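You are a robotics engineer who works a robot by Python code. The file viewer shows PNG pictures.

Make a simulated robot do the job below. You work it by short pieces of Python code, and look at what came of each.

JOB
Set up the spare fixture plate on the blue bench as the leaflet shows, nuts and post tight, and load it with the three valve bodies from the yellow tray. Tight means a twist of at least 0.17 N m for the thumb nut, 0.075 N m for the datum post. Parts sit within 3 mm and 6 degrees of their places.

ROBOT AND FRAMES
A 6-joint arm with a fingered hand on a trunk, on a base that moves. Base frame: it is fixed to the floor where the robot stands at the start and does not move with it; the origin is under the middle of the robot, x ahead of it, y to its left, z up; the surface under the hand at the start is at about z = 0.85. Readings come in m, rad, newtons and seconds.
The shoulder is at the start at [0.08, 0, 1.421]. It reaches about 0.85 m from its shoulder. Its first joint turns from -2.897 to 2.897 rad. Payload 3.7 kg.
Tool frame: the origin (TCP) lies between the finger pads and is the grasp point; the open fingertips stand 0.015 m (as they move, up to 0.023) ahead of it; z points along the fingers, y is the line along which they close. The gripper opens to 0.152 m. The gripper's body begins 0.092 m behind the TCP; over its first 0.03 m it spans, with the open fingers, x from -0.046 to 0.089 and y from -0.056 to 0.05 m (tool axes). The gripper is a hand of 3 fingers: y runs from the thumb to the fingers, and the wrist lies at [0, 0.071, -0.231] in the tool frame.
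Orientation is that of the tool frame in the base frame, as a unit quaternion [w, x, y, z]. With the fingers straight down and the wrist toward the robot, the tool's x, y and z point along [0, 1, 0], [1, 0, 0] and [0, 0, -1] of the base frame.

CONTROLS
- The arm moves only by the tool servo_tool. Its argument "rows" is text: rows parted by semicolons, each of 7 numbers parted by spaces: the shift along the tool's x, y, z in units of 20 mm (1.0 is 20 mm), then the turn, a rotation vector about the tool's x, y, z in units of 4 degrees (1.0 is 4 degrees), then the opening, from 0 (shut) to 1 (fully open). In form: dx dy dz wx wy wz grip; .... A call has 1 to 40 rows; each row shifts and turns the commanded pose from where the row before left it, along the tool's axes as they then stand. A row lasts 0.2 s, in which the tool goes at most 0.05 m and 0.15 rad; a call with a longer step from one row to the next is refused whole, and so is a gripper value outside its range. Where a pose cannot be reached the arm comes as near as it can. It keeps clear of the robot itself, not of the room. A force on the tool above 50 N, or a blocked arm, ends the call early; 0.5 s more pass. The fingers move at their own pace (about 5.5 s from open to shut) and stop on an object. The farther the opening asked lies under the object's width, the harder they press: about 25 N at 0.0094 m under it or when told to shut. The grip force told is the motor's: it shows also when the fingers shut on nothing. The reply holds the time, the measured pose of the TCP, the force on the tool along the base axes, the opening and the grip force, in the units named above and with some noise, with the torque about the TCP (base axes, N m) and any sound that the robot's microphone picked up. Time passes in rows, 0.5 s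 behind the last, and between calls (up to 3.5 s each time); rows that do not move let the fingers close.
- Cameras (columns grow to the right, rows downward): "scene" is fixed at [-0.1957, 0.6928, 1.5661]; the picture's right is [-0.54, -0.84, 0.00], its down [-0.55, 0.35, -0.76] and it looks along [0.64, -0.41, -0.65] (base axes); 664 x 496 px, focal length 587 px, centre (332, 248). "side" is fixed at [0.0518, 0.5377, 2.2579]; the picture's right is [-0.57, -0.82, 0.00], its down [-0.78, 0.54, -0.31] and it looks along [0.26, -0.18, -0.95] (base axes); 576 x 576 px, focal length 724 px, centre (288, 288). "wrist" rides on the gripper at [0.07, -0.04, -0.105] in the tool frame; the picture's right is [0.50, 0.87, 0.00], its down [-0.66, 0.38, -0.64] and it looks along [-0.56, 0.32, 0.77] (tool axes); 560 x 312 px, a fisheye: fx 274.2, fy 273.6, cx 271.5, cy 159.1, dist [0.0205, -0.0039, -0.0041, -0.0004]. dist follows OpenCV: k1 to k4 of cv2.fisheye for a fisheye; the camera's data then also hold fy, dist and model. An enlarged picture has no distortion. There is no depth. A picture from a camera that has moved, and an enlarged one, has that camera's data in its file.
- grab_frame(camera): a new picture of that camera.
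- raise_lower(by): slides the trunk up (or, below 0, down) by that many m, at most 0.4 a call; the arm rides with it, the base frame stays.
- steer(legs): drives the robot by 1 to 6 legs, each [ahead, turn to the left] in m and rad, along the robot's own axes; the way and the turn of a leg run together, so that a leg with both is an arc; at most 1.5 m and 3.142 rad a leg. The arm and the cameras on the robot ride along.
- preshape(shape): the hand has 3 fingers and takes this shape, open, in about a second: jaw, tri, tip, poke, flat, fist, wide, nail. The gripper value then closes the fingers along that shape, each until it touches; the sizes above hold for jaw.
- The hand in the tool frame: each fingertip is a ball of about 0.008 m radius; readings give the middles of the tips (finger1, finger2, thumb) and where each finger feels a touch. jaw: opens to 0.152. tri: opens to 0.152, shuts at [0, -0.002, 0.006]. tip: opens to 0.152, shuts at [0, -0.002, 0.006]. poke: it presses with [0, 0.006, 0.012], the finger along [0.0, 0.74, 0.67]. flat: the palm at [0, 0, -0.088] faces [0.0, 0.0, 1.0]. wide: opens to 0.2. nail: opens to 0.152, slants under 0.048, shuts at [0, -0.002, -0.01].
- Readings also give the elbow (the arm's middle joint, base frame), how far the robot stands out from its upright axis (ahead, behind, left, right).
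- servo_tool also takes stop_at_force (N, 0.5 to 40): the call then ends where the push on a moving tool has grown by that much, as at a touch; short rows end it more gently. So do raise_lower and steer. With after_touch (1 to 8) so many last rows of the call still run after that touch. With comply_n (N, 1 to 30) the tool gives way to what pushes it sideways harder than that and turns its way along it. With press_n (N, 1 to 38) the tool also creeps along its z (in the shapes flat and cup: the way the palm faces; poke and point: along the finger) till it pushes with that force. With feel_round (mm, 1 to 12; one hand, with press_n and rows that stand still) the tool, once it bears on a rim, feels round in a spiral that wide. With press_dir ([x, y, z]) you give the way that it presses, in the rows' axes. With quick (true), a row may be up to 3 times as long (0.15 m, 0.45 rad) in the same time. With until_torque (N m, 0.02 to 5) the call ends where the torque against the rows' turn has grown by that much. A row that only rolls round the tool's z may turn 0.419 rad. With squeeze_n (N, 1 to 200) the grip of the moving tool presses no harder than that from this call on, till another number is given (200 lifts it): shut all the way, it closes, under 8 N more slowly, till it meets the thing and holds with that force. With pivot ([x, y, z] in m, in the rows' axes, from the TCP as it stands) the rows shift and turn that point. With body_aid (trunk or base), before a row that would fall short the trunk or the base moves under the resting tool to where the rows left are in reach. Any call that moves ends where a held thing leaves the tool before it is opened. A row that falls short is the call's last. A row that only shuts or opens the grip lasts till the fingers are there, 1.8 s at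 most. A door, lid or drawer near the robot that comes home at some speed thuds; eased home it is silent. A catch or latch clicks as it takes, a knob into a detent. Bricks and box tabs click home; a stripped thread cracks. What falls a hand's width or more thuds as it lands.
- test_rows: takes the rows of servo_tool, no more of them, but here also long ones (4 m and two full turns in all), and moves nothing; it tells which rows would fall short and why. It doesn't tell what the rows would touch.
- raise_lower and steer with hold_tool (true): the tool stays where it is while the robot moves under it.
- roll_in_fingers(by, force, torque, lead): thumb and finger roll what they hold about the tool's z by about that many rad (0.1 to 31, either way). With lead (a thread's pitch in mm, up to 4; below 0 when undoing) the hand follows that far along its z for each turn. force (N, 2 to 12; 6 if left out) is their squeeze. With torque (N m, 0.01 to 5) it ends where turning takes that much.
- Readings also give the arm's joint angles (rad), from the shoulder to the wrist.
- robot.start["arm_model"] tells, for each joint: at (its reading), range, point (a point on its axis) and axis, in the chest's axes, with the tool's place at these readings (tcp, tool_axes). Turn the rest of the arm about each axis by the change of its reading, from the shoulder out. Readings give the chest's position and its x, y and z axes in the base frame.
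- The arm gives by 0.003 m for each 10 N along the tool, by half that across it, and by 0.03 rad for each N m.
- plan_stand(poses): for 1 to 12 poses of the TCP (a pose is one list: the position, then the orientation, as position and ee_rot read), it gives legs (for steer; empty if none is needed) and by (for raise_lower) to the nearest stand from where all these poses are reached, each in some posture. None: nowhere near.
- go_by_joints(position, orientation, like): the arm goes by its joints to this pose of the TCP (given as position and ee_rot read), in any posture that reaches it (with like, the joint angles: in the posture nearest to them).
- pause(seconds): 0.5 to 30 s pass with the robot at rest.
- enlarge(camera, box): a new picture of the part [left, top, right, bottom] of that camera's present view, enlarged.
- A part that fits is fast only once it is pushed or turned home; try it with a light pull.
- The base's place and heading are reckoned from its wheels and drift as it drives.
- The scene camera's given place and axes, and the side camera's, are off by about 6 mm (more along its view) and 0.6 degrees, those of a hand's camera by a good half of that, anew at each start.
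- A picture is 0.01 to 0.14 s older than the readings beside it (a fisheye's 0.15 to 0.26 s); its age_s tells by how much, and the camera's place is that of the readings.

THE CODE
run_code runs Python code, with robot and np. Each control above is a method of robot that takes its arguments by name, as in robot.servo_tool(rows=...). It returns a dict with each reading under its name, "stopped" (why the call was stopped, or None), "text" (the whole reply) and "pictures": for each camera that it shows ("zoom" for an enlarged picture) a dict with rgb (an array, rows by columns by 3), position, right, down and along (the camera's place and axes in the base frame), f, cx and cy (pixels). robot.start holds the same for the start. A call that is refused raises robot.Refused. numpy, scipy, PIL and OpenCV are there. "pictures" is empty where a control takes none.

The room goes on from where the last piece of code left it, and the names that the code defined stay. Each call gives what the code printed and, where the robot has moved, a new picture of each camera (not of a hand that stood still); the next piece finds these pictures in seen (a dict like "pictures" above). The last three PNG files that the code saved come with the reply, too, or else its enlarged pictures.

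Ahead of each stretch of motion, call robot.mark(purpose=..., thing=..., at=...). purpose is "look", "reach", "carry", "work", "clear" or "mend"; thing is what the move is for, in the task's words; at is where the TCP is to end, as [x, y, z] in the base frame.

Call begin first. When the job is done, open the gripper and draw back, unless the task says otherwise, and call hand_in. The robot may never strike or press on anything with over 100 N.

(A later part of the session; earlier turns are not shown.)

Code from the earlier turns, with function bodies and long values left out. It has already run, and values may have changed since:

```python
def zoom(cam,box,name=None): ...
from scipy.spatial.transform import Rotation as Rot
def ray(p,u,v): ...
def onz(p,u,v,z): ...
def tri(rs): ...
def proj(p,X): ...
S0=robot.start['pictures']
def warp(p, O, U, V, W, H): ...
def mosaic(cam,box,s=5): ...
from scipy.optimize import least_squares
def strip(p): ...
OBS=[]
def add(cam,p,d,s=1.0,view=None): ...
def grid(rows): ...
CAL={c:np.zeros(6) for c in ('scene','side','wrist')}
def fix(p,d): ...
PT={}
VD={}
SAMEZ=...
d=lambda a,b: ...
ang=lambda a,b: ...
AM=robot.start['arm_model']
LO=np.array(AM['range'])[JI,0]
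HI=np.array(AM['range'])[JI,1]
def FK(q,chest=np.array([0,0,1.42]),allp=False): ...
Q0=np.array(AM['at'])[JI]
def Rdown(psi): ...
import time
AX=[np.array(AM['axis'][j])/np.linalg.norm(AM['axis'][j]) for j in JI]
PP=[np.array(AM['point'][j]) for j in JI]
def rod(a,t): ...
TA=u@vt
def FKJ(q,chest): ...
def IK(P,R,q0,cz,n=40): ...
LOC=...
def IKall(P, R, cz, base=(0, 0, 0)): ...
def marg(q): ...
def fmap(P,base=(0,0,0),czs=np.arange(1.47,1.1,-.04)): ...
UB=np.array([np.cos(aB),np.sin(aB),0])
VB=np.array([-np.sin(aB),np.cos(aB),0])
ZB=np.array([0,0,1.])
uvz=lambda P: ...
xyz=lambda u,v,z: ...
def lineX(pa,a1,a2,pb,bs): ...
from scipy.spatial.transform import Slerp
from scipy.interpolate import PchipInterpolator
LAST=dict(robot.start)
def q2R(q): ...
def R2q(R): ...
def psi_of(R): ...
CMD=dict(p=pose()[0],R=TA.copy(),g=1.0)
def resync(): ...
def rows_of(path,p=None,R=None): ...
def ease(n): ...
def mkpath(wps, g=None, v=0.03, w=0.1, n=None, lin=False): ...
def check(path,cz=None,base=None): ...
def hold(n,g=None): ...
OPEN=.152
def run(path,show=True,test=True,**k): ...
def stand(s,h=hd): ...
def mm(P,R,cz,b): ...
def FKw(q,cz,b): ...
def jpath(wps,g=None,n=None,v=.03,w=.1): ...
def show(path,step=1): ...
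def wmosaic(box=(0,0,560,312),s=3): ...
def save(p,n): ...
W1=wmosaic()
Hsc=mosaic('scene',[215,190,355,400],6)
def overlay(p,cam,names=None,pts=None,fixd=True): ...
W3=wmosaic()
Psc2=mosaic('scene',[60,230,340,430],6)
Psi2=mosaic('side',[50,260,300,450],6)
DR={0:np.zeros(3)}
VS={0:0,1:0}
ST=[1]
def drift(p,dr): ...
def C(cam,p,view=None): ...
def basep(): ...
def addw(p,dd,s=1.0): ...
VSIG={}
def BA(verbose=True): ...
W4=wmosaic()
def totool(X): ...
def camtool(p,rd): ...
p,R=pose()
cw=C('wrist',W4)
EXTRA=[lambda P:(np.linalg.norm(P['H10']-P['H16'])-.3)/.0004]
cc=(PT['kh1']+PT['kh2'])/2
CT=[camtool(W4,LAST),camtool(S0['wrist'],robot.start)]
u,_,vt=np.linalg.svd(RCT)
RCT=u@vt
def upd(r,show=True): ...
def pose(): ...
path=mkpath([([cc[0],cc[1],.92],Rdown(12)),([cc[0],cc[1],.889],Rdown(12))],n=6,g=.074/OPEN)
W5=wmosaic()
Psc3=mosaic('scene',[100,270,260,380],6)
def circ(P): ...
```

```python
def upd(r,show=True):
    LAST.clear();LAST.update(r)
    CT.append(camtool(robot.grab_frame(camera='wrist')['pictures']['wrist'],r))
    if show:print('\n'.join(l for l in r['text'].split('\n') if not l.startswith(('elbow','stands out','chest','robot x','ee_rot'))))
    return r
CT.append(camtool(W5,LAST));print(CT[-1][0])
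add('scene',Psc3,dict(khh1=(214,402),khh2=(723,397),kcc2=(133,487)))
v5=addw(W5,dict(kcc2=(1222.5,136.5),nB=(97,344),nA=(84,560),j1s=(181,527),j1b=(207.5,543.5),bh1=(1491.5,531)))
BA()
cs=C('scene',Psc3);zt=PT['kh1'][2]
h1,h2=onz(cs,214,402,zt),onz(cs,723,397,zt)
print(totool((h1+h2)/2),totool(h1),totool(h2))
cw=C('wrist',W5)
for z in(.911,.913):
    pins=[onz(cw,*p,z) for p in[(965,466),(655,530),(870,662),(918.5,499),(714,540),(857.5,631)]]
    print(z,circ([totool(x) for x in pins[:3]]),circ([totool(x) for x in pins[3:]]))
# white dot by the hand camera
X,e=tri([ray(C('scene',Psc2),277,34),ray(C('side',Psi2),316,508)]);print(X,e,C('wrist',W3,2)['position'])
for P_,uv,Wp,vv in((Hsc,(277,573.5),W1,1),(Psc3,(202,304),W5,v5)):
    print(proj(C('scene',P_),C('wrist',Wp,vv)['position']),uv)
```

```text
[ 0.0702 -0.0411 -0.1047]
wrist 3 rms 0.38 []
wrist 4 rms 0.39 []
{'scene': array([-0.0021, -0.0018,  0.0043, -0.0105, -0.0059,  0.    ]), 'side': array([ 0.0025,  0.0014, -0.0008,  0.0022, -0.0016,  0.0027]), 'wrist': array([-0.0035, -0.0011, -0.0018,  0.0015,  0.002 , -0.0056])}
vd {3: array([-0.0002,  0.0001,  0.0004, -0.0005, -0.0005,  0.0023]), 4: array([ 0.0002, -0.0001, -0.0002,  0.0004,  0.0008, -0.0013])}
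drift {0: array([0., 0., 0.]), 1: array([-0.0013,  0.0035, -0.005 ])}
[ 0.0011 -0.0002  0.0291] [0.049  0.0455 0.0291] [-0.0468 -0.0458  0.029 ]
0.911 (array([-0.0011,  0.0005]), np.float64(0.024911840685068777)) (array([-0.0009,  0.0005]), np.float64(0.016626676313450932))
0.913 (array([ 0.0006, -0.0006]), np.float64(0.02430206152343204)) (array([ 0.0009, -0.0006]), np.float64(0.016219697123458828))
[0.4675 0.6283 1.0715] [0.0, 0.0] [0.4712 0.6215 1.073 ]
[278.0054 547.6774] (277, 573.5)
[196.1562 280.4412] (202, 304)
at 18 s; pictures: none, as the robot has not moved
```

```python
import inspect
CPOS=np.array([.0703,-.040,-.1047])
def toolof(p):
    Rc=np.stack([p[k] for k in('right','down','along')],1);u,_,vt=np.linalg.svd(Rc);R=u@vt@RCT.T
    return p['position']-R@CPOS,R
def pose():return toolof(drift(robot.grab_frame(camera='wrist')['pictures']['wrist'],DR[ST[0]]))
EX2=[]
def BA(verbose=True):
    names=sorted({o[2] for o in OBS})
    names=[n for n in names if len({(o[0],o[5]) for o in OBS if o[2]==n})>1]
    obs=[o for o in OBS if o[2] in names]
    views=sorted({o[5] for o in obs if o[5] is not None});stands=[s for s in DR if s]
    X0=[PT[n] if n in PT else tri([ray(C(o[0],o[1],o[5]),*o[3]) for o in obs if o[2]==n])[0] for n in names]
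    cams=list(CAL);ix={n:i for i,n in enumerate(names)}
    groups={}
    for o in obs: groups.setdefault((o[0],o[5],o[1]['f'],o[1]['cx'],o[1]['cy'],tuple(o[1]['position'])),[]).append(o)
    G=[(g[0][0],g[0][1],g[0][5],np.array([ix[o[2]] for o in g]),np.array([o[3] for o in g]),np.array([o[4] for o in g])) for g in groups.values()]
    nv=len(views);ns=len(stands);k=18+6*nv+3*ns
    SZ=[[ix[n] for n in names if f(n)] for f in SAMEZ];cache={}
    def res(x,detail=False):
        cal=x[:18].reshape(3,6);vd=x[18:18+6*nv].reshape(nv,6);dr=x[18+6*nv:k].reshape(ns,3);X=x[k:].reshape(-1,3);r=[]
        def cf(cam,p,v=None,nocal=False):
            dd=cal[cams.index(cam)]*(0 if nocal else 1);d3=np.zeros(3)
            if v is not None:
                dd=dd+vd[views.index(v)]
                if VS[v]:d3=dr[stands.index(VS[v])]
            key=(id(p),dd.tobytes(),d3.tobytes())
            if key not in cache:cache[key]=drift(fix(p,dd),d3)
            return cache[key]
        for cam,p,v,ii,uv,s in G:
            e=proj(cf(cam,p,v),X[ii])-uv
            if detail and (v in views[-2:] or np.abs(e).max()>2.8): print(cam,v,'rms',np.sqrt((e**2).mean()).round(2),[(names[i],ee.round(1).tolist()) for i,ee in zip(ii,e) if np.abs(ee).max()>2])
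            r.append((e/s[:,None]/.6).ravel())
        r.append(cal[0]/[.005,.005,.009,.008,.008,.008]);r.append(cal[1]/[.005,.005,.009,.008,.008,.008]);r.append(cal[2]/[.003,.003,.004,.005,.005,.005])
        r.append((vd/[.0004,.0004,.0004,.0015,.0015,.0015]/np.array([VSIG.get(v,1) for v in views])[:,None]).ravel());r.append((dr/.02).ravel())
        for ii in SZ:
            if len(ii)>1:z=X[ii,2];r.append((z-z.mean())/.0001)
        P=dict(zip(names,X))
        for f in EXTRA: r.append(np.atleast_1d(f(P)))
        for f in EX2:
            r.append(np.atleast_1d(f(P,cf)))
            if detail:print('ex',r[-1].round(1))
        return np.concatenate(r)
    x0=np.concatenate([np.concatenate([CAL[c] for c in cams]),np.concatenate([VD.get(v,np.zeros(6)) for v in views]),np.concatenate([DR[s] for s in stands]),np.ravel(X0)])
    s=least_squares(res,x0,x_scale=.001,loss='soft_l1',f_scale=3,max_nfev=25)
    old=DR[ST[0]].copy()
    for i,c in enumerate(cams): CAL[c]=s.x[6*i:6*i+6]
    for i,v in enumerate(views): VD[v]=s.x[18+6*i:24+6*i]
    for i,v in enumerate(stands): DR[v]=s.x[18+6*nv+3*i:21+6*nv+3*i]
    for n in names: PT[n]=s.x[k:].reshape(-1,3)[ix[n]]
    new=DR[ST[0]];R=rod([0,0,1],new[2]-old[2])
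    CMD['p']=R@(CMD['p']-[old[0],old[1],0])+[new[0],new[1],0];CMD['R']=R@CMD['R']
    if verbose: res(s.x,True);print(CAL);print('vd',{v:VD[v] for v in views[-2:]});print('drift',DR)
def ex_chuck(P,cf):
    cs=cf('scene',Psc3);z=P['kh1'][2];c=(onz(cs,214,402,z)+onz(cs,723,397,z))/2
    p,R=toolof(cf('wrist',W5,v5,True));return ((R.T@(c-p))[:2]-[-.0023,.0016])/.0006
EX2.append(ex_chuck);BA();print(PT['H10'],PT['kh1'],PT['st1'],PT['st2'],d('H10','H16'),pose()[0])
sc=(PT['st1']+PT['st2'])/2
for s in(.23,.15,.08,0,-.04,-.07):
    print(s,[mm([sc[0],sc[1],z],Rdown(66),1.475,stand(s)) for z in(.915,.93,.95,.97,1.0)])
for s in(0,-.04):
  print('stand',s)
  for nm in('nutA','nutB','j3','post','ps','st1','st2','jaw','barp','v'):
    print(nm);fmap(LOC[nm],stand(s),[1.475,1.44,1.40])
```

```text
wrist 3 rms 0.33 []
wrist 4 rms 0.38 []
ex [ 0.3 -0.2]
{'scene': array([-0.0017, -0.0027,  0.0071, -0.0106, -0.0049,  0.0009]), 'side': array([ 0.0032, -0.0009,  0.0012,  0.0021, -0.0013,  0.004 ]), 'wrist': array([-0.0027,  0.0005,  0.001 ,  0.0017,  0.001 , -0.0045])}
vd {3: array([-0.0002,  0.    ,  0.0004, -0.0008, -0.0005,  0.0028]), 4: array([ 0.0002, -0.0002, -0.0003,  0.0006,  0.0013, -0.0018])}
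drift {0: array([0., 0., 0.]), 1: array([-0.0018,  0.0025, -0.0047])}
[0.4861 0.155  0.8811] [0.4824 0.6299 0.8573] [0.4693 0.052  0.9013] [ 0.5195 -0.0702  0.9011] 0.3001432072025002 [0.4454 0.5758 0.8875]
0.23 [' 0.30', ' 0.26', ' 0.20', ' 0.15', ' 0.06']
0.15 [' 0.20', ' 0.15', ' 0.10', ' 0.04', '-0.03']
0.08 [' 0.16', ' 0.12', ' 0.06', ' 0.01', '-0.07']
0 [' 0.20', ' 0.15', ' 0.09', ' 0.03', '-0.05']
-0.04 [' 0.29', ' 0.23', ' 0.15', ' 0.08', '-0.01']
-0.07 ['  -  ', ' 0.35', ' 0.24', ' 0.15', ' 0.05']
stand 0
nutA
1.48 |89742.025|787655433|2        |  3334567|8
1.44 |67642.024|676543321|11011  11|011123455|6
1.40 |56531..24|665432110|.........|...012234|5
nutB
1.48 |467741.14|7764     |         |         |4
1.44 |788631.13|688764   |         |       46|7
1.40 |677530.03|57765544 |         |     4455|6
j3
1.48 |4678630.2|57765    |         |         |4
1.44 |7787530.1|4688765  |         |       46|7
1.40 |5676420.1|357665433|         |     3344|5
post
1.48 |678641.02|57875    |         |        4|6
1.44 |667531.02|4676554  |         |       55|6
1.40 |556531.02|35654433 |         |     2334|5
ps
1.48 |1368763  |         |         | 5786420.|1
1.44 |13576554 |         |        3|5566642..|1
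1.40 |134554433|         |       33|3455531..|1
st1
1.48 |.03577654|32100....|.....0012|334567531|.
1.44 |.02466543|210......|.......01|123456531|.
1.40 |.02454322|10.......|.........|012345420|.
st2
1.48 |246876554|33       |      344|56787420.|2
1.44 |146765433|2111     |   111223|4567642..|1
1.40 |135654321|10.......|.....0012|3455531..|1
jaw
1.48 |024655432|10.......|......001|23456531.|0
1.44 |.13544321|0........|........0|12345431.|.
1.40 |.13432210|.........|.........|01234420.|.
barp
1.48 |1.0357765|4321100..|.....0011|234567753|1
1.44 |1.0246654|3210.....|........0|123456653|1
1.40 |0.0245543|210......|.........|012234542|0
v
1.48 |530.03576|5432100..|.........|001234567|5
1.44 |420.02465|43210....|.........|..0123456|4
1.40 |420.02444|3210.....|.........|...012344|4
stand -0.04
nutA
1.48 |99742.036|898764   |         |      578|9
1.44 |78641.035|78765444 |         |   344556|7
1.40 |67531.024|666543221|11       | 11123345|6
nutB
1.48 |    31.33|         |         |         | 
1.44 | 46631.24|653      |         |         | 
1.40 |677530.13|68764    |         |        4|6
j3
1.48 |   453003|54       |         |         | 
1.44 | 56752002|5765     |         |         | 
1.40 |778642..2|468775   |         |        5|7
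post
1.48 |  3541.13|54       |         |         | 
1.44 | 56531.03|5753     |         |         | 
1.40 |677531.02|46764    |         |        4|6
ps
1.48 |13653    |         |         |   35530.|1
1.44 |135764   |         |         |  567520.|1
1.40 |0246665  |         |         | 5666420.|0
st1
1.48 |.02467655|4322111  |   211122|345678642|.
1.44 |..2466543|32100....|......001|234566531|.
1.40 |..1355432|110......|........0|123345531|.
st2
1.48 |136887753|         |        3|67788631.|1
1.44 |135776544|32       |      334|55677530.|1
1.40 |024665432|2111     |    11122|34566420.|0
jaw
1.48 |.13565443|21000....|.....0012|23456642.|.
1.44 |.13554332|10.......|.......01|12345531.|.
1.40 |.12443221|0........|........0|01234431.|.
barp
1.48 |1.0257876|5433222  |      222|334567864|1
1.44 |1.0246665|43211000.|.00..0001|123456753|1
1.40 |1.0245543|3210.....|.........|012345653|1
v
1.48 |531.03576|554321100|01   1000|112345567|5
1.44 |420.02465|443210...|.........|.01234456|4
1.40 |420.02454|32210....|.........|..0122345|4
at 18 s; pictures: none, as the robot has not moved
```

```python
LOC.update(v3=[.365,.225,.93],v1=[.48,.272,.93],vch=[.495,-.009,1.0],j2=[.283,.457,.88])
print(robot.plan_stand(poses=[[sc[0],sc[1],.92,*R2q(Rdown(66))],[sc[0],sc[1],.96,*R2q(Rdown(66))]])['text'])
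for nm in('nutA','nutB','j2','j3','post','ps','st1','st2','jaw','barp','v1','v3','vch'):
    print(nm);fmap(LOC[nm],basep(),[1.475])
print('bar');fmap(LOC['bar'],basep())
```

```text
legs: []
by: 0.0
nutA
1.48 |4566652.1|466654321|0........|.....0113|4
nutB
1.48 |45677530.|146875432|100......|.....0123|4
j2
1.48 |34567752.|035776532|100......|......012|3
j3
1.48 |345677530|.14687543|2100.....|......012|3
post
1.48 |12345420.|024543210|0........|........0|1
ps
1.48 |55432100.|.........|....01223|45531..13|5
st1
1.48 |55643210.|.........|.....0123|465541.13|5
st2
1.48 |76543210.|.........|..0012345|67520.146|7
jaw
1.48 |543210...|.........|.....0123|45531.024|5
barp
1.48 |255554321|0........|.......01|24555530.|2
v1
1.48 |41.034454|321......|.........|..0123444|4
v3
1.48 |220222223|210......|.........|...012322|2
vch
1.48 |43210....|.........|......012|33321.023|4
bar
1.47 |         |         |         |         | 
1.43 |         |         |         |         | 
1.39 | 3530.144|         |         |         | 
1.35 |57520.136|65       |         |        3|5
1.31 |76420.135|7752     |         |       46|7
1.27 |65420.024|65543    |         |      455|6
1.23 |55310.024|54433    |         |     3344|5
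1.19 |4431..023|443222   |         |     2233|4
1.15 |3321..023|332211   |         |    11122|3
1.11 |2321..013|222110   |         |    00112|2
at 18 s; pictures: scene, wrist, side
```

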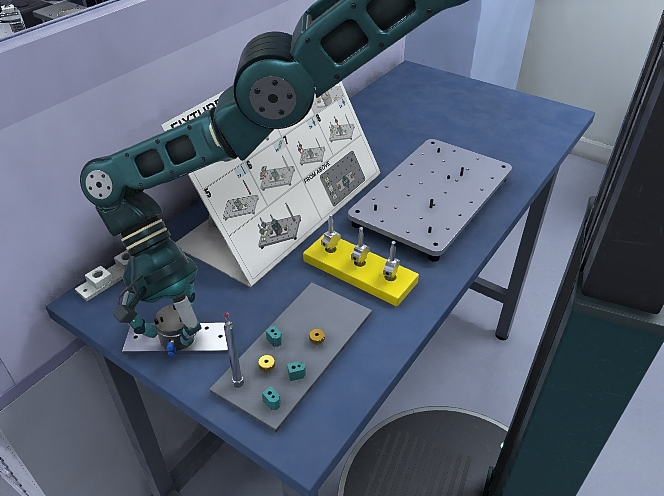

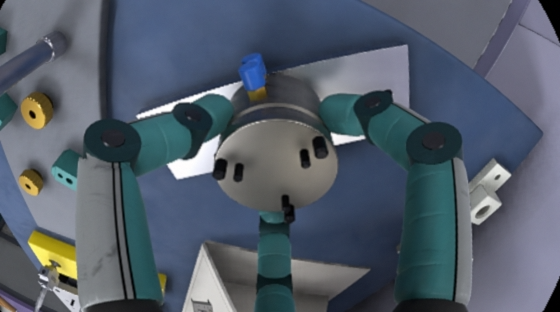

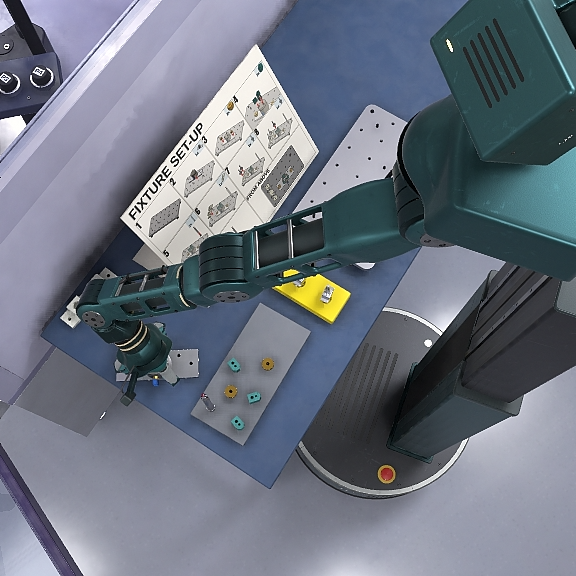

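```python
def shoulder(b):return np.array([b[0]+.08*np.cos(b[2]),b[1]+.08*np.sin(b[2]),0])
def tilted(P,R,t,b):
    rdir=(P-shoulder(b))*[1,1,0];rdir/=np.linalg.norm(rdir);return rod(np.cross(rdir,ZB),np.radians(t))@R
def need_tilt(P,R,cz,b,m=.07):
    for t in np.arange(0,60,1.):
        q=IKall(P,tilted(P,R,t,b),cz,b)
        if not q or q[0][4]-LO[4]>=m:return t
    return 0
def retime(at,T,v,w,n=None,g=None,acc=3):
    ts=np.linspace(0,T,200);ps=[at(t) for t in ts]
    L=np.r_[0,np.cumsum([max(np.linalg.norm(b_[0]-a[0])/v,Rot.from_matrix(a[1].T@b_[1]).magnitude()/w,1e-6) for a,b_ in zip(ps,ps[1:])])]
    n=n or min(39,int(np.ceil(L[-1]+acc)))
    vel=np.minimum(1,np.minimum(np.arange(n)+.6,n-np.arange(n)-.4)/acc);u=np.cumsum(vel)/vel.sum()
    g=CMD['g'] if g is None else g
    return [(*at(t),g) for t in np.interp(u*L[-1],L,ts)]
def tpath(wps,g=None,v=.035,w=.11,n=None,m=.07,endtilt=False,b=None,cz=None):
    # wps: (P,psi); fingers down, leaning only where the wrist joint needs it
    cz=cz or LAST['chest position'][2];b=b or basep()
    z=CMD['R'][:,2];ax=np.cross(-ZB,z);t0=ax/(np.linalg.norm(ax)+1e-12)*np.arcsin(np.linalg.norm(ax))
    p0=psi_of(Rot.from_rotvec(-t0).as_matrix()@CMD['R']);p0+=360*round((wps[0][1]-p0)/360)
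    X=np.array([[*CMD['p'],p0]]+[[*a,s] for a,s in wps])
    s=np.r_[0,np.cumsum(np.maximum(np.linalg.norm(np.diff(X[:,:3],axis=0),axis=1)/v,np.radians(np.abs(np.diff(X[:,3])))/w)+1e-6)]
    F=PchipInterpolator(s,X);ts=np.linspace(0,s[-1],41)
    mm_=np.minimum(m,.02+m*np.minimum(np.arange(41),99 if endtilt else 40-np.arange(41))/4)
    tl=np.array([need_tilt(F(t)[:3],Rdown(F(t)[3]),cz,b,k) for t,k in zip(ts,mm_)])
    for _ in range(60):tl[1:-1]=np.maximum(tl[1:-1],(tl[:-2]+tl[2:])/2-.05)
    T=PchipInterpolator(ts,tl)
    e0=Rot.from_matrix(CMD['R']@tilted(X[0,:3],Rdown(p0),tl[0],b).T).as_rotvec()
    def at(t):
        x=F(t);return x[:3],Rot.from_rotvec(e0*max(0,1-t/min(s[-1],max(s[1],3)))).as_matrix()@tilted(x[:3],Rdown(x[3]),float(T(t)),b)
    return retime(at,s[-1],v,w,n,g)
def segd(X,a,b):
    a=np.array(a);b=np.array(b);t=np.clip((X-a)@(b-a)/((b-a)@(b-a)),0,1);return np.linalg.norm(X-a-t[:,None]*(b-a),axis=1)
def boxd(X,lo,hi):return np.linalg.norm(np.maximum(0,np.maximum(np.array(lo)-X,X-np.array(hi))),axis=1)
def vert(n,z0,z1,r):
    return lambda X:segd(X,[*uvz(PT[n])[:2],z0],[*uvz(PT[n])[:2],z1])-r
OB=dict(post=vert('ball',.85,1.003,.007),wall=lambda X:boxd(X,[.888,-2,0],[2,2,1.26]),
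 leaflet=lambda X:np.hypot(segd(X*[1,0,1],[.62,0,.85],[.767,0,1.118]),np.maximum(0,np.abs(X[:,1]+.002)-.212))-.002,
 valves=lambda X:np.minimum(boxd(X,[.418,.066,.85],[.552,.076,.951]),boxd(X,[.413,.054,.85],[.557,.088,.916])),
 st1=vert('st1',.85,.9,.003),st2=vert('st2',.85,.9,.003),bp1=vert('bp1',.85,.892,.003),bp2=vert('bp2',.85,.892,.003),
 nA=vert('nA',.85,.868,.0135),nB=vert('nB',.85,.868,.0135),j1=vert('j1s',.85,.872,.016),j2=vert('j2s',.85,.872,.016),j3=vert('j3s',.85,.872,.016))
def handpts(width):
    r=width/2+.008;S=[];kn=np.interp(r,[.008,.033,.05,.084],[.056,.066,.072,.074])
    for a in(30,150,270):
        e=np.array([np.cos(np.radians(a)),np.sin(np.radians(a)),0])
        ch=np.array([[*(e*r+[0,0,.006]),.009],[*(e*(r+kn)/2+[0,0,-.013]),.012],[*(e*kn+[0,0,-.04]),.015],[*(e*.042+[0,0,-.095]),.016]])
        for p,q in zip(ch,ch[1:]):S+=list(np.linspace(p,q,4))
    S+=[[0,0,-.12,.05],[0,.02,-.17,.042],[0,.045,-.2,.042],[0,.071,-.231,.045],[.076,-.044,-.112,.018]]
    return np.array(S)
Bm=np.stack([UB,VB,ZB])
def clear(path,held=None,width=None,skip=(),lim=.04):
    S=handpts(width if width is not None else max(LAST['grip_width'],path[-1][2]*OPEN))
    if held is not None:S=np.vstack([S,held])
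    best={};prev=path[0]
    for i,cur in enumerate(path):
        for f in(.33,.66,1):
            X=((1-f)*(prev[0]+S[:,:3]@prev[1].T)+f*(cur[0]+S[:,:3]@cur[1].T))@Bm.T
            for k,o in OB.items():
                if k in skip:continue
                dd=o(X)-S[:,3]
                if dd.min()<best.get(k,(lim,))[0]:best[k]=(round(float(dd.min()),3),i,int(dd.argmin()))
        prev=cur
    print('clearance',best)
# chuck in the tool frame
cs=C('scene',Psc3);zt=PT['kh1'][2];h1,h2=totool(onz(cs,214,402,zt)),totool(onz(cs,723,397,zt))
e=(h2-h1)/np.linalg.norm(h2-h1);n_=np.cross(e,[0,0,1])
HELD=np.array([[*((h1+h2)/2+a*e+b_*n_+[0,0,.004]),.005] for a in np.linspace(-.078,.078,13) for b_ in(-.026,0,.026)])
path=tpath([(CMD['p']+[0,0,.03],12),(xyz(.585,.30,.985),15),(xyz(.52,.21,1.025),25),(xyz(.48,.05,1.03),52),(xyz(.46,-.12,.995),64),([sc[0],sc[1],.96],66)])
show(path);clear(path,HELD);print(robot.test_rows(rows=rows_of(path))['text'])
```

```text
[0.63  0.364 0.893] psi 12 tilt 1 0.25
[0.63  0.364 0.905] psi 12 tilt 5 0.16
[0.63  0.364 0.921] psi 12 tilt 10 0.11
[0.626 0.359 0.937] psi 11 tilt 16 0.08
[0.618 0.348 0.951] psi 10 tilt 22 0.08
[0.606 0.33  0.965] psi 10 tilt 29 0.08
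[0.589 0.306 0.981] psi 9 tilt 34 0.08
[0.57  0.281 0.997] psi 10 tilt 38 0.07
[0.55  0.257 1.011] psi 11 tilt 42 0.08
[0.53  0.23  1.022] psi 13 tilt 45 0.09
[0.516 0.2   1.026] psi 18 tilt 45 0.08
[0.508 0.174 1.027] psi 24 tilt 45 0.06
[0.502 0.153 1.028] psi 31 tilt 45 0.03
[0.497 0.132 1.029] psi 38 tilt 45 0.0
[0.492 0.113 1.029] psi 45 tilt 44 -0.01
[0.489 0.094 1.03 ] psi 52 tilt 44 -0.01
[0.485 0.074 1.03 ] psi 57 tilt 45 -0.01
[0.481 0.055 1.03 ] psi 61 tilt 45 0.0
[0.477 0.034 1.03 ] psi 63 tilt 44 0.02
[0.474 0.014 1.028] psi 63 tilt 42 -0.01
[ 0.471 -0.009  1.024] psi 63 tilt 39 -0.02
[ 0.468 -0.035  1.019] psi 63 tilt 37 0.02
[ 0.465 -0.062  1.012] psi 63 tilt 33 0.09
[ 0.463 -0.082  1.006] psi 63 tilt 28 0.11
[ 0.461 -0.105  1.   ] psi 64 tilt 22 0.12
[ 0.459 -0.129  0.992] psi 64 tilt 16 0.13
[ 0.457 -0.154  0.982] psi 65 tilt 10 0.14
[ 0.455 -0.176  0.971] psi 66 tilt 5 0.16
[ 0.454 -0.191  0.963] psi 66 tilt 1 0.17
[ 0.454 -0.196  0.96 ] psi 66 tilt 0 0.17
clearance {'post': (0.032, 5, 31), 'j1': (0.034, 7, 77), 'valves': (0.0, 14, 77), 'st1': (0.018, 29, 45), 'st2': (0.018, 29, 75)}
would fall short: row 11, 12, 13, 14, 15, 16, 17, 18, 20, 21, 22, 23, 25 (row 11: the arm would meet the robot's body; short by 0.018 m and 0.052 rad; another posture of the arm reaches the last pose; with body_aid the robot looks for a place from which the rows are in reach)
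fingertips at the last pose, as now bent (base frame): [[0.477, 0.017, 0.954], [0.532, -0.005, 0.953], [0.484, -0.038, 0.954]]
at 18 s; pictures: scene, wrist, side
```

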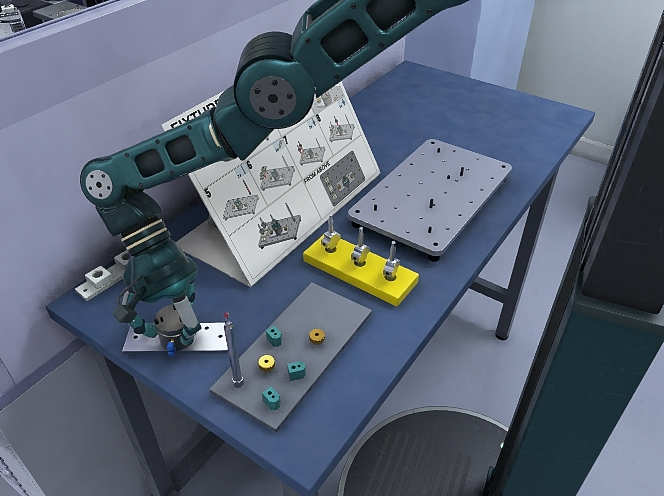

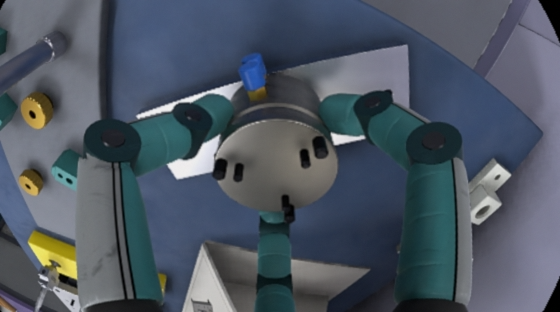

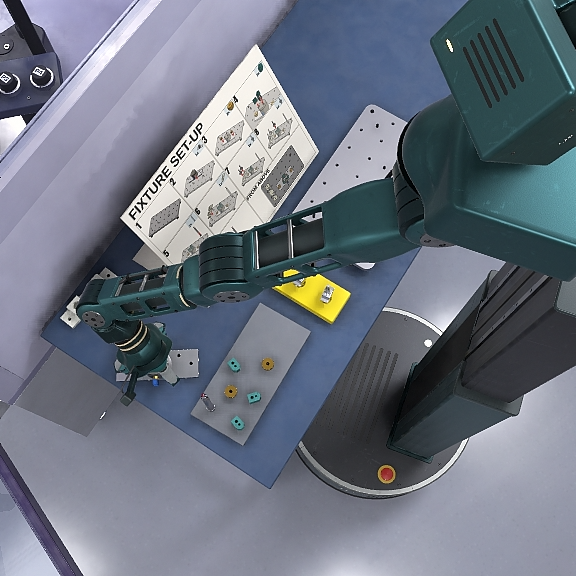

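```python
path=tpath([(CMD['p']+[0,0,.02],12),(xyz(.645,.318,.94),12)],endtilt=True,m=.05,n=8)
show(path);clear(path,HELD)
hv=np.array([np.cos(basep()[2]),np.sin(basep()[2]),0])
clear([(path[-1][0]-hv*s,path[-1][1],path[-1][2]) for s in np.linspace(0,.235,20)],HELD)
robot.mark(purpose='carry',thing='chuck',at=[sc[0],sc[1],.92])
r=run(path+[path[-1]]*2)
```

```text
[0.63  0.364 0.894] psi 12 tilt 0 0.27
[0.63  0.364 0.909] psi 12 tilt 0 0.17
[0.632 0.358 0.922] psi 12 tilt 3 0.07
[0.634 0.353 0.928] psi 12 tilt 8 0.05
[0.636 0.344 0.932] psi 11 tilt 13 0.05
[0.64  0.334 0.937] psi 11 tilt 17 0.06
[0.643 0.323 0.939] psi 10 tilt 20 0.06
[0.645 0.318 0.94 ] psi 10 tilt 20 0.05
clearance {'leaflet': (0.029, 7, 19)}
clearance {'leaflet': (0.029, 0, 19), 'j1': (-0.012, 7, 77), 'post': (0.019, 17, 41), 'nB': (0.024, 11, 65), 'nA': (-0.005, 13, 78), 'j2': (0.014, 16, 65)}
t: 21.4
position: [0.4732, 0.5387, 0.9398]
wrist_force: [0.3, 0.0, -9.6]
mean force: [-0.14, -0.12, -9.43]
torque: [-0.07, 0.05, 0.06]
grip_width: 0.0536
grip_force: 25.3
shape: jaw
fingertips: [[0.0278, 0.0164, 0.0051], [-0.0309, 0.0183, 0.0061], [0.0004, -0.0314, 0.0049]]
touch: [[0.0229, 0.0139, 0.0055], [-0.0259, 0.0162, 0.006], [-0.0006, -0.0267, 0.0046]]
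joint angles: [-0.283, 0.297, 0.0, 1.464, 0.499, -1.96, 0.733]
joints allow a turn about the tool's z of: [2.269, -0.175]
trunk travel left (down, up): [-0.836, 0.004]
pose err mm [-0.39  1.88  0.13] deg [-0.17  0.42  0.23]
at 21 s; pictures: scene, wrist, side
```

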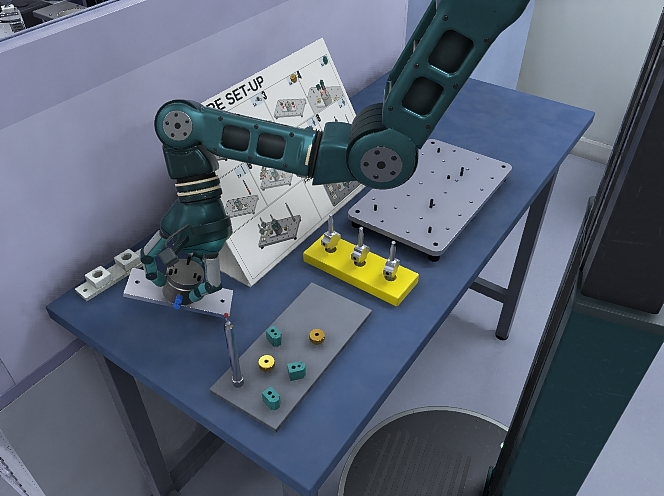

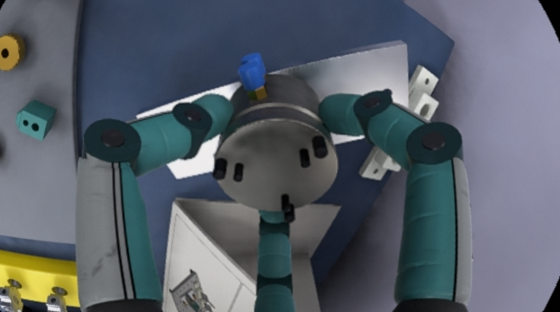

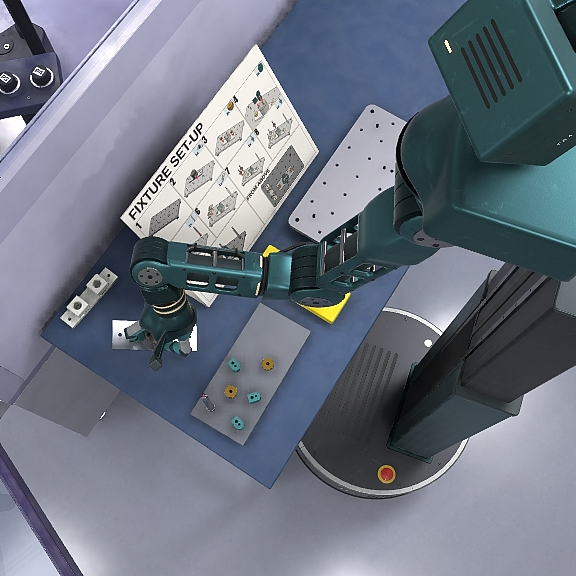

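```python
WT=TA.T@(PP[4]-np.array(AM['tcp']));AT=TA.T@AX[5]
L1=np.linalg.norm(PP[2]-PP[1]);L2=np.linalg.norm(PP[4]-PP[2])
_el=lambda v:np.arctan2(v[...,2],np.hypot(v[...,0],v[...,1]));DE=_el(AX[3])-_el(PP[4]-PP[2])
def wristq(P,R,cz,b):
    # vectorised: reach D and wrist bend
    W=P+R@WT-shoulder(b)-[0,0,cz];D=np.linalg.norm(W,axis=-1)
    bb=np.arccos(np.clip((np.minimum(D,L1+L2-.001)**2-L1*L1-L2*L2)/(2*L1*L2),-1,1))
    f=_el(W)-np.arctan2(L2*np.sin(bb),L1+L2*np.cos(bb))+bb+DE;az=np.arctan2(W[...,1],W[...,0])
    F=np.stack([np.cos(f)*np.cos(az),np.cos(f)*np.sin(az),np.sin(f)],-1)
    return D,np.arccos(np.clip((F*(R@AT)).sum(-1),-1,1))
print(L1+L2,wristq(CMD['p'],CMD['R'],1.475,basep()))
def mintilt(P,psi,cz,b,m=.05,dm=.005):
    g=np.radians(np.arange(-40,41,1.));T=np.stack([*np.meshgrid(g,g),np.zeros((81,81))],-1).reshape(-1,3)
    D,q=wristq(np.array(P),Rot.from_rotvec(T).as_matrix()@Rdown(psi),cz,b);ok=(D<L1+L2-dm)&(q<-LO[4]-m)
    if not ok.any():return None
    return np.degrees(T[ok][np.linalg.norm(T[ok],axis=1).argmin()][:2]).round()
for u_ in(.66,.68,.70,.72):
    print(u_,[[mintilt(xyz(u_,.318+(u_-.645)*.225,z),psi,1.475,basep()) for z in(.95,.97,.99)] for psi in(12,0)])
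for s in(0,-.03):
  print(s)
  for P,psi in[(xyz(.47,.28,.97),12),(xyz(.52,.24,.99),25),(xyz(.55,.19,1.01),40),(xyz(.56,.13,1.02),55),(xyz(.56,.07,1.02),66),(xyz(.55,0,1.02),66),(xyz(.52,-.08,1.0),66),(xyz(.48,-.15,.975),66),(xyz(.454,-.196,.96),66)]:
    print(uvz(P),psi,mintilt(P,psi,1.475,stand(s)),np.round(wristq(P,Rdown(psi),1.475,stand(s)),3))
```

```text
0.6070725783023991 (np.float64(0.4966583444387648), np.float64(1.9566334734039448))
0.66 [[array([-14.,  -6.]), array([ 18., -19.]), array([ 25., -18.])], [array([-8.,  4.]), array([ 13., -14.]), array([ 17., -17.])]]
0.68 [[array([-2.,  2.]), array([-15., -11.]), array([ 21., -21.])], [array([0., 0.]), array([-6.,  5.]), array([-19.,  -8.])]]
0.7 [[array([ 1., -1.]), array([-3., -2.]), array([-15., -15.])], [array([0., 0.]), array([0., 0.]), array([-4.,  4.])]]
0.72 [[array([ 4., -4.]), array([ 2., -3.]), array([-2., -4.])], [array([ 2., -3.]), array([ 1., -1.]), array([0., 0.])]]
0
[0.47 0.28 0.97] 12 [-4. -1.] [0.592 2.011]
[0.52 0.24 0.99] 25 [-14. -26.] [0.615 1.995]
[0.55 0.19 1.01] 40 [ 27. -29.] [0.619 2.079]
[0.56 0.13 1.02] 55 [ 25. -32.] [0.605 2.08 ]
[0.56 0.07 1.02] 66 [ 19. -31.] [0.587 2.172]
[0.55 0.   1.02] 66 [ 16. -30.] [0.57  2.197]
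[ 0.52 -0.08  1.  ] 66 [  9. -24.] [0.552 2.141]
[ 0.48  -0.15   0.975] 66 [  3. -13.] [0.54 2.04]
[ 0.454 -0.196  0.96 ] 66 [0. 0.] [0.539 1.949]
-0.03
[0.47 0.28 0.97] 12 [ 3. -3.] [0.618 1.867]
[0.52 0.24 0.99] 25 [ 7. -7.] [0.642 2.015]
[0.55 0.19 1.01] 40 [ -6. -24.] [0.647 2.096]
[0.56 0.13 1.02] 55 [31.  8.] [0.633 2.072]
[0.56 0.07 1.02] 66 [19.  7.] [0.615 1.98 ]
[0.55 0.   1.02] 66 [24. 10.] [0.597 2.045]
[ 0.52 -0.08  1.  ] 66 [9. 9.] [0.578 2.055]
[ 0.48  -0.15   0.975] 66 [0. 7.] [0.564 1.988]
[ 0.454 -0.196  0.96 ] 66 [0. 0.] [0.561 1.911]
at 21 s; pictures: none, as the robot has not moved
```

```python
Pe=xyz(.698,.324,.958);print(mintilt(Pe,8,1.475,basep()),wristq(Pe,Rdown(8),1.475,basep()))
path=jpath([(Pe,Rdown(8))],n=7);show(path);clear(path,HELD)
clear([(path[-1][0]-hv*s,path[-1][1],path[-1][2]) for s in np.linspace(0,.235,20)],HELD)
print(robot.test_rows(rows=rows_of(path))['text'])
r=run(path)
```

```text
[0. 0.] (np.float64(0.5954478291209115), np.float64(1.9459233547027015))
[0.649 0.319 0.939] psi 10 tilt 19 0.06
[0.659 0.322 0.936] psi 10 tilt 17 0.06
[0.674 0.325 0.935] psi 10 tilt 12 0.06
[0.686 0.327 0.94 ] psi 9 tilt 8 0.06
[0.694 0.326 0.948] psi 9 tilt 4 0.06
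[0.697 0.325 0.955] psi 8 tilt 1 0.07
[0.698 0.324 0.958] psi 8 tilt 0 0.07
clearance {'leaflet': (0.027, 1, 19)}
clearance {'leaflet': (0.028, 2, 19), 'j1': (0.031, 19, 54), 'nA': (0.037, 16, 75), 'post': (0.035, 19, 7), 'j2': (0.038, 19, 62), 'nB': (0.04, 19, 50)}
every row is in reach
fingertips at the last pose, as now bent (base frame): [[0.534, 0.595, 0.953], [0.544, 0.537, 0.952], [0.491, 0.561, 0.953]]
t: 23.3
position: [0.5232, 0.5656, 0.9576]
wrist_force: [0.3, 0.0, -10.1]
torque: [0.05, 0.02, 0.02]
grip_width: 0.0536
grip_force: 25.8
shape: jaw
fingertips: [[0.0278, 0.0164, 0.0051], [-0.0294, 0.0183, 0.0058], [0.0004, -0.0314, 0.0049]]
touch: [[0.0228, 0.0143, 0.005], [-0.0263, 0.0164, 0.0064], [-0.0016, -0.0271, 0.0048]]
joint angles: [-0.257, 0.803, 0.0, 0.616, 0.475, -1.939, 0.777]
joints allow a turn about the tool's z of: [2.094, -0.175]
trunk travel left (down, up): [-0.836, 0.004]
pose err mm [ 1.4   1.6  -0.12] deg [ 0.02  0.12 -0.08]
at 23 s; pictures: scene, wrist, side
```

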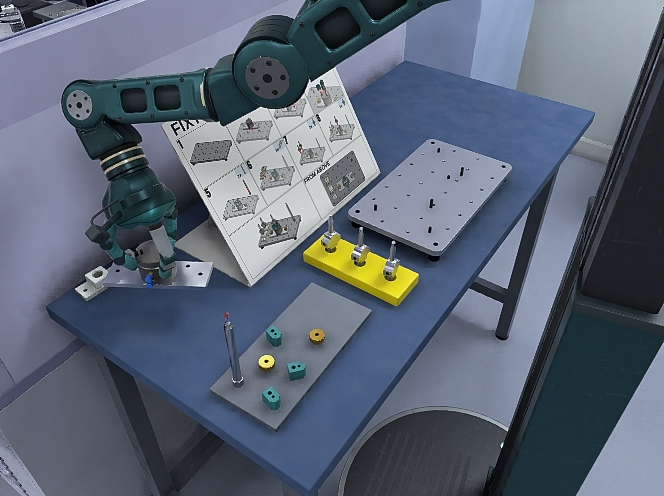

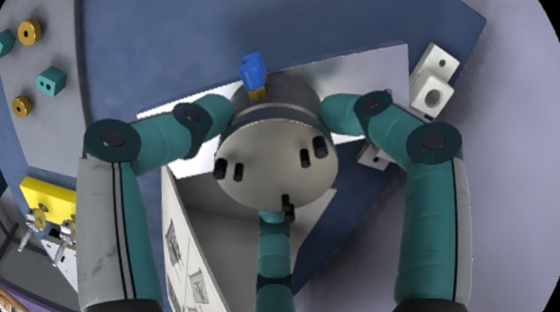

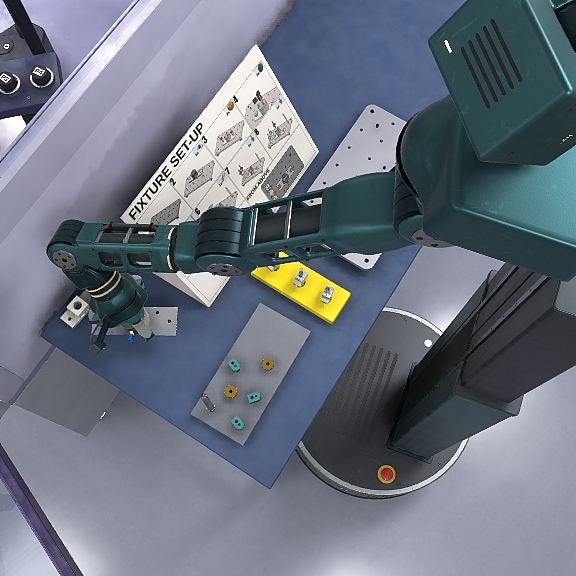

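```python
W6=wmosaic();W6['stand']=1
r=upd(robot.steer(legs=[[-.23,0]]));DR[2]=DR[1].copy();ST[0]=2
def rodv(a,t):
    K=np.array([[0,-a[2],a[1]],[a[2],0,-a[0]],[-a[1],a[0],0]]);return np.eye(3)+np.sin(t)[:,None,None]*K+(1-np.cos(t))[:,None,None]*(K@K)
def FKv(Q,cz,b):
    R=np.tile(rod([0,0,1],b[2]),(len(Q),1,1));t=np.tile([b[0],b[1],cz],(len(Q),1)).astype(float)
    for k in range(6):
        Rj=rodv(AX[k],Q[:,k]-Q0[k]);t=t+np.einsum('nij,nj->ni',R,PP[k]-Rj@PP[k]);R=R@Rj
    return R@np.array(AM['tcp'])+t,R@TA
from scipy.interpolate import CubicSpline
def opath(goal,pre=(),post=(),via=(),held=None,width=None,g=None,cl=.025,skip=(),N=22,wt=.25,v=.04,w=.125,m=.06,small={},n=None):
    # pre: poses after the start; post: poses after the goal; the part between is optimised
    cz=LAST['chest position'][2];b=basep()
    fx0=[(CMD['p'],CMD['R'])]+[(np.array(a,float),R) for a,R in pre];fx1=[(np.array(a,float),R) for a,R in [goal]+list(post)]
    ik=lambda a,R:IKall(a,R,cz,b)[0]
    qa=[ik(*x) for x in fx0];qb=[ik(*x) for x in fx1]
    K=np.array([qa[-1]]+[np.clip(ik(*x),LO+m,HI-m) for x in via]+[qb[0]]);s=np.r_[0,np.cumsum(np.linalg.norm(np.diff(K,axis=0),axis=1))]
    Qi=np.clip(np.stack([np.interp(np.linspace(0,s[-1],N+2)[1:-1],s,K[:,j]) for j in range(6)],1),LO+m+1e-3,HI-m-1e-3)
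    lo=LO+m;lo[2]=.25;Qi=np.maximum(Qi,lo+1e-3)
    S=handpts(width if width is not None else max(LAST['grip_width'],(g or 0)*OPEN))
    if held is not None:S=np.vstack([S,held])
    obs={k:o for k,o in OB.items() if k not in skip}
    def dist(P,R):
        X=((P[:,None]+np.einsum('nij,sj->nsi',R,S[:,:3]))@Bm.T).reshape(-1,3)
        return np.stack([(o(X).reshape(len(P),-1)-S[:,3]).min(1) for o in obs.values()],1)
    de=dist(*FKv(np.array([qa[-1],qb[0]]),cz,b));i=np.arange(1,N+1)[:,None]
    want=np.minimum([small.get(k,cl) for k in obs],np.minimum(de[0]+.006*i,de[1]+.006*(N+1-i)))
    def res(x):
        Q=np.vstack([qa[-1],x.reshape(N,6),qb[0]]);P,R=FKv(Q,cz,b);F=np.c_[P,.12*R.reshape(-1,9),.04*Q]
        return np.concatenate([np.diff(F,axis=0).ravel(),2*np.diff(F,2,axis=0).ravel(),(wt*R[1:-1,:2,2]).ravel(),(12*np.maximum(0,want-dist(P[1:-1],R[1:-1]))).ravel()])
    def jac(x):
        r0=res(x);J=np.zeros((len(r0),len(x)));kn=np.concatenate([np.repeat(np.arange(N+1)-.5,18),np.repeat(np.arange(N),18),np.repeat(np.arange(N),2),np.repeat(np.arange(N),len(obs))])
        for c in range(3):
            own=(np.round((kn-c)/3)*3+c).astype(int);ok=(own>=0)&(own<N)
            for j in range(6):
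                dx=np.zeros((N,6));dx[c::3,j]=1e-5;J[np.nonzero(ok)[0],own[ok]*6+j]=((res(x+dx.ravel())-r0)/1e-5)[ok]
        return J
    sol=least_squares(res,Qi.ravel(),jac,bounds=(np.tile(lo,N),np.tile(HI-m,N)),max_nfev=80)
    Q=np.vstack([qa,sol.x.reshape(N,6),qb]);P,R=FKv(Q,cz,b)
    ii=list(range(len(qa)))+list(range(len(qa)+N,len(Q)));off=np.array([x[0] for x in fx0+fx1])-P[ii]
    off=np.stack([np.interp(np.arange(len(Q)),ii,off[:,j]) for j in range(3)],1)
    ro=np.array([Rot.from_matrix(x[1]@R[k].T).as_rotvec() for x,k in zip(fx0+fx1,ii)]);ro=np.stack([np.interp(np.arange(len(Q)),ii,ro[:,j]) for j in range(3)],1)
    P=P+off;Rs=Rot.from_rotvec(ro)*Rot.from_matrix(R)
    s=np.r_[0,np.cumsum(np.linalg.norm(np.diff(P,axis=0),axis=1)+.2*(Rs[:-1].inv()*Rs[1:]).magnitude()+1e-6)]
    Fp=PchipInterpolator(s,P);Fr=Slerp(s,Rs)
    return retime(lambda t:(Fp(t),Fr(min(t,s[-1])).as_matrix()),s[-1],v,w,n,g)
OB['table']=lambda X:np.minimum(boxd(X,[.32,-.75,.8],[.87,.44,.856]),boxd(X,[.385,-.365,.8],[.58,-.025,.882]))
```

```text
t: 25.6
position: [0.3336, 0.4341, 0.9583]
wrist_force: [0.7, -0.1, -9.2]
torque: [-0.02, 0.0, -0.02]
grip_width: 0.0534
grip_force: 25.0
shape: jaw
fingertips: [[0.0278, 0.0164, 0.0051], [-0.0302, 0.0182, 0.0053], [0.0004, -0.0314, 0.0049]]
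touch: [[0.0228, 0.0143, 0.0057], [-0.0257, 0.0158, 0.0054], [-0.0006, -0.0274, 0.0048]]
joint angles: [-0.257, 0.801, 0.0, 0.618, 0.475, -1.939, 0.777]
trunk travel left (down, up): [-0.836, 0.004]
at 26 s; pictures: scene, wrist, side, 282_zoom.png, 283_zoom.png, 284_zoom.png
```

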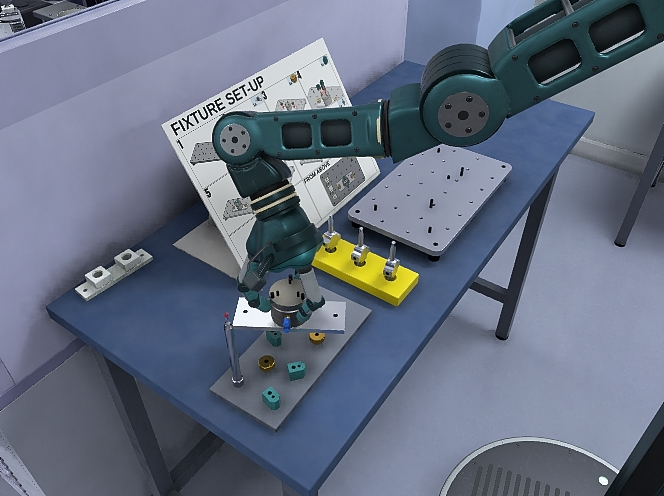

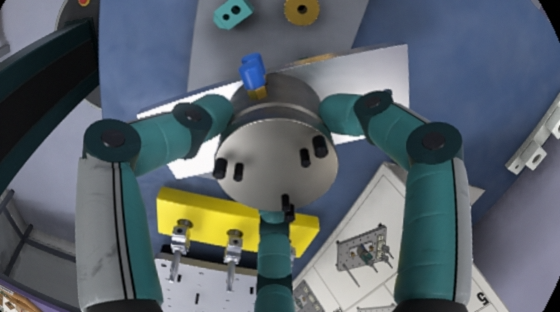

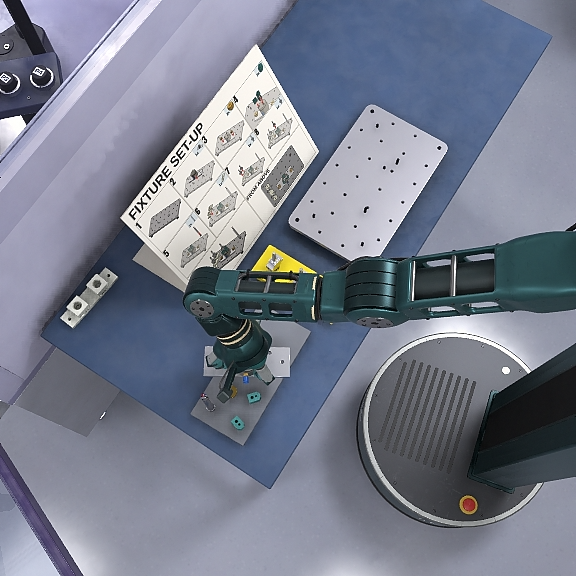

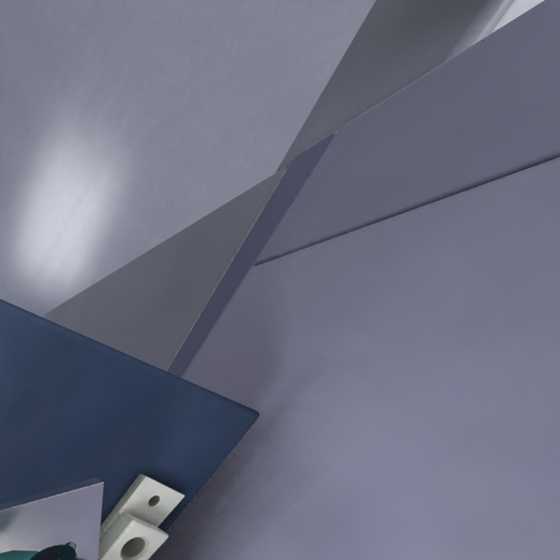

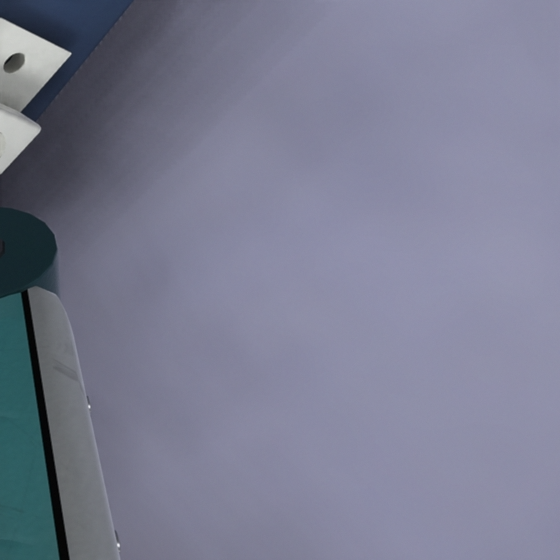

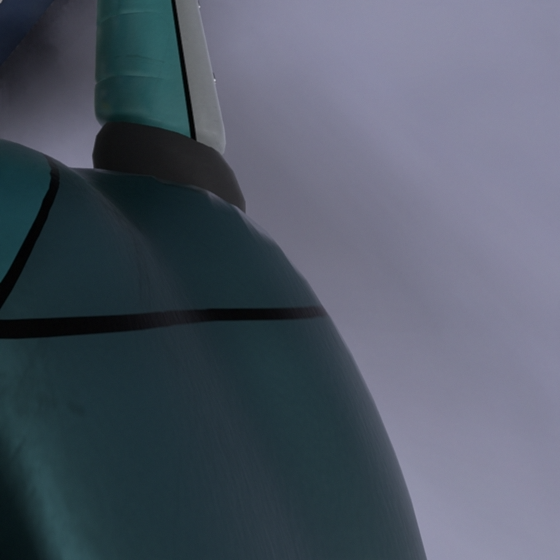

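```python
W7=wmosaic();save(overlay(W7,'wrist',[n for n in PT if n[0] not in'ck']),'b.png');save(overlay(W6,'wrist',[n for n in PT if n[0] not in'ck']),'a.png')
resync();print(CMD,basep())
t0=time.time()
path=opath(([sc[0],sc[1],.962],Rdown(66)),via=[(xyz(.45,.24,.95),Rdown(60)),(xyz(.48,.2,.99),Rdown(100)),(xyz(.5,.07,1.03),Rdown(100))],held=HELD)
print(time.time()-t0);show(path);clear(path,HELD);print(robot.test_rows(rows=rows_of(path))['text'])
```

```text
{'p': array([0.3348, 0.4352, 0.9588]), 'R': array([[-0.1393,  0.9903,  0.0004],
       [ 0.9903,  0.1393,  0.001 ],
       [ 0.001 ,  0.0005, -1.    ]]), 'g': 0.2631578947368421} (np.float64(-0.0008705588903976002), np.float64(0.0013276703370168658), np.float64(0.6068424955884115))
2.7001826763153076
[0.477 0.273 0.958] psi 9 tilt 0 0.08
[0.481 0.268 0.955] psi 13 tilt 2 0.07
[0.489 0.259 0.952] psi 18 tilt 3 0.07
[0.497 0.251 0.951] psi 25 tilt 5 0.07
[0.503 0.243 0.951] psi 32 tilt 6 0.06
[0.508 0.236 0.949] psi 39 tilt 6 0.06
[0.512 0.23  0.949] psi 46 tilt 7 0.06
[0.515 0.223 0.948] psi 53 tilt 7 0.06
[0.517 0.218 0.949] psi 59 tilt 7 0.06
[0.52  0.212 0.95 ] psi 66 tilt 7 0.06
[0.524 0.207 0.953] psi 73 tilt 6 0.06
[0.528 0.202 0.958] psi 80 tilt 6 0.06
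[0.534 0.195 0.966] psi 87 tilt 5 0.06
[0.542 0.186 0.978] psi 94 tilt 5 0.06
[0.552 0.164 0.994] psi 100 tilt 3 0.06
[0.56 0.13 1.01] psi 104 tilt 2 0.06
[0.561 0.092 1.016] psi 106 tilt 1 0.06
[0.556 0.054 1.018] psi 105 tilt 1 0.06
[0.548 0.017 1.017] psi 104 tilt 1 0.06
[ 0.537 -0.02   1.014] psi 101 tilt 1 0.06
[ 0.524 -0.055  1.007] psi 96 tilt 1 0.06
[ 0.509 -0.089  0.997] psi 91 tilt 0 0.06
[ 0.493 -0.122  0.986] psi 84 tilt 0 0.06
[ 0.478 -0.152  0.976] psi 77 tilt 0 0.06
[ 0.465 -0.176  0.968] psi 71 tilt 0 0.06
[ 0.457 -0.191  0.964] psi 67 tilt 0 0.06
[ 0.454 -0.196  0.962] psi 66 tilt 0 0.06
clearance {'post': (0.037, 0, 7), 'nA': (0.028, 3, 68), 'j1': (0.025, 8, 47), 'j2': (0.04, 0, 62), 'valves': (0.022, 14, 77), 'st1': (0.02, 26, 45), 'st2': (0.02, 26, 75)}
every row is in reach
fingertips at the last pose, as now bent (base frame): [[0.477, 0.017, 0.956], [0.531, -0.004, 0.956], [0.483, -0.038, 0.956]]
at 26 s; pictures: scene, wrist, side, b.png, a.png
```

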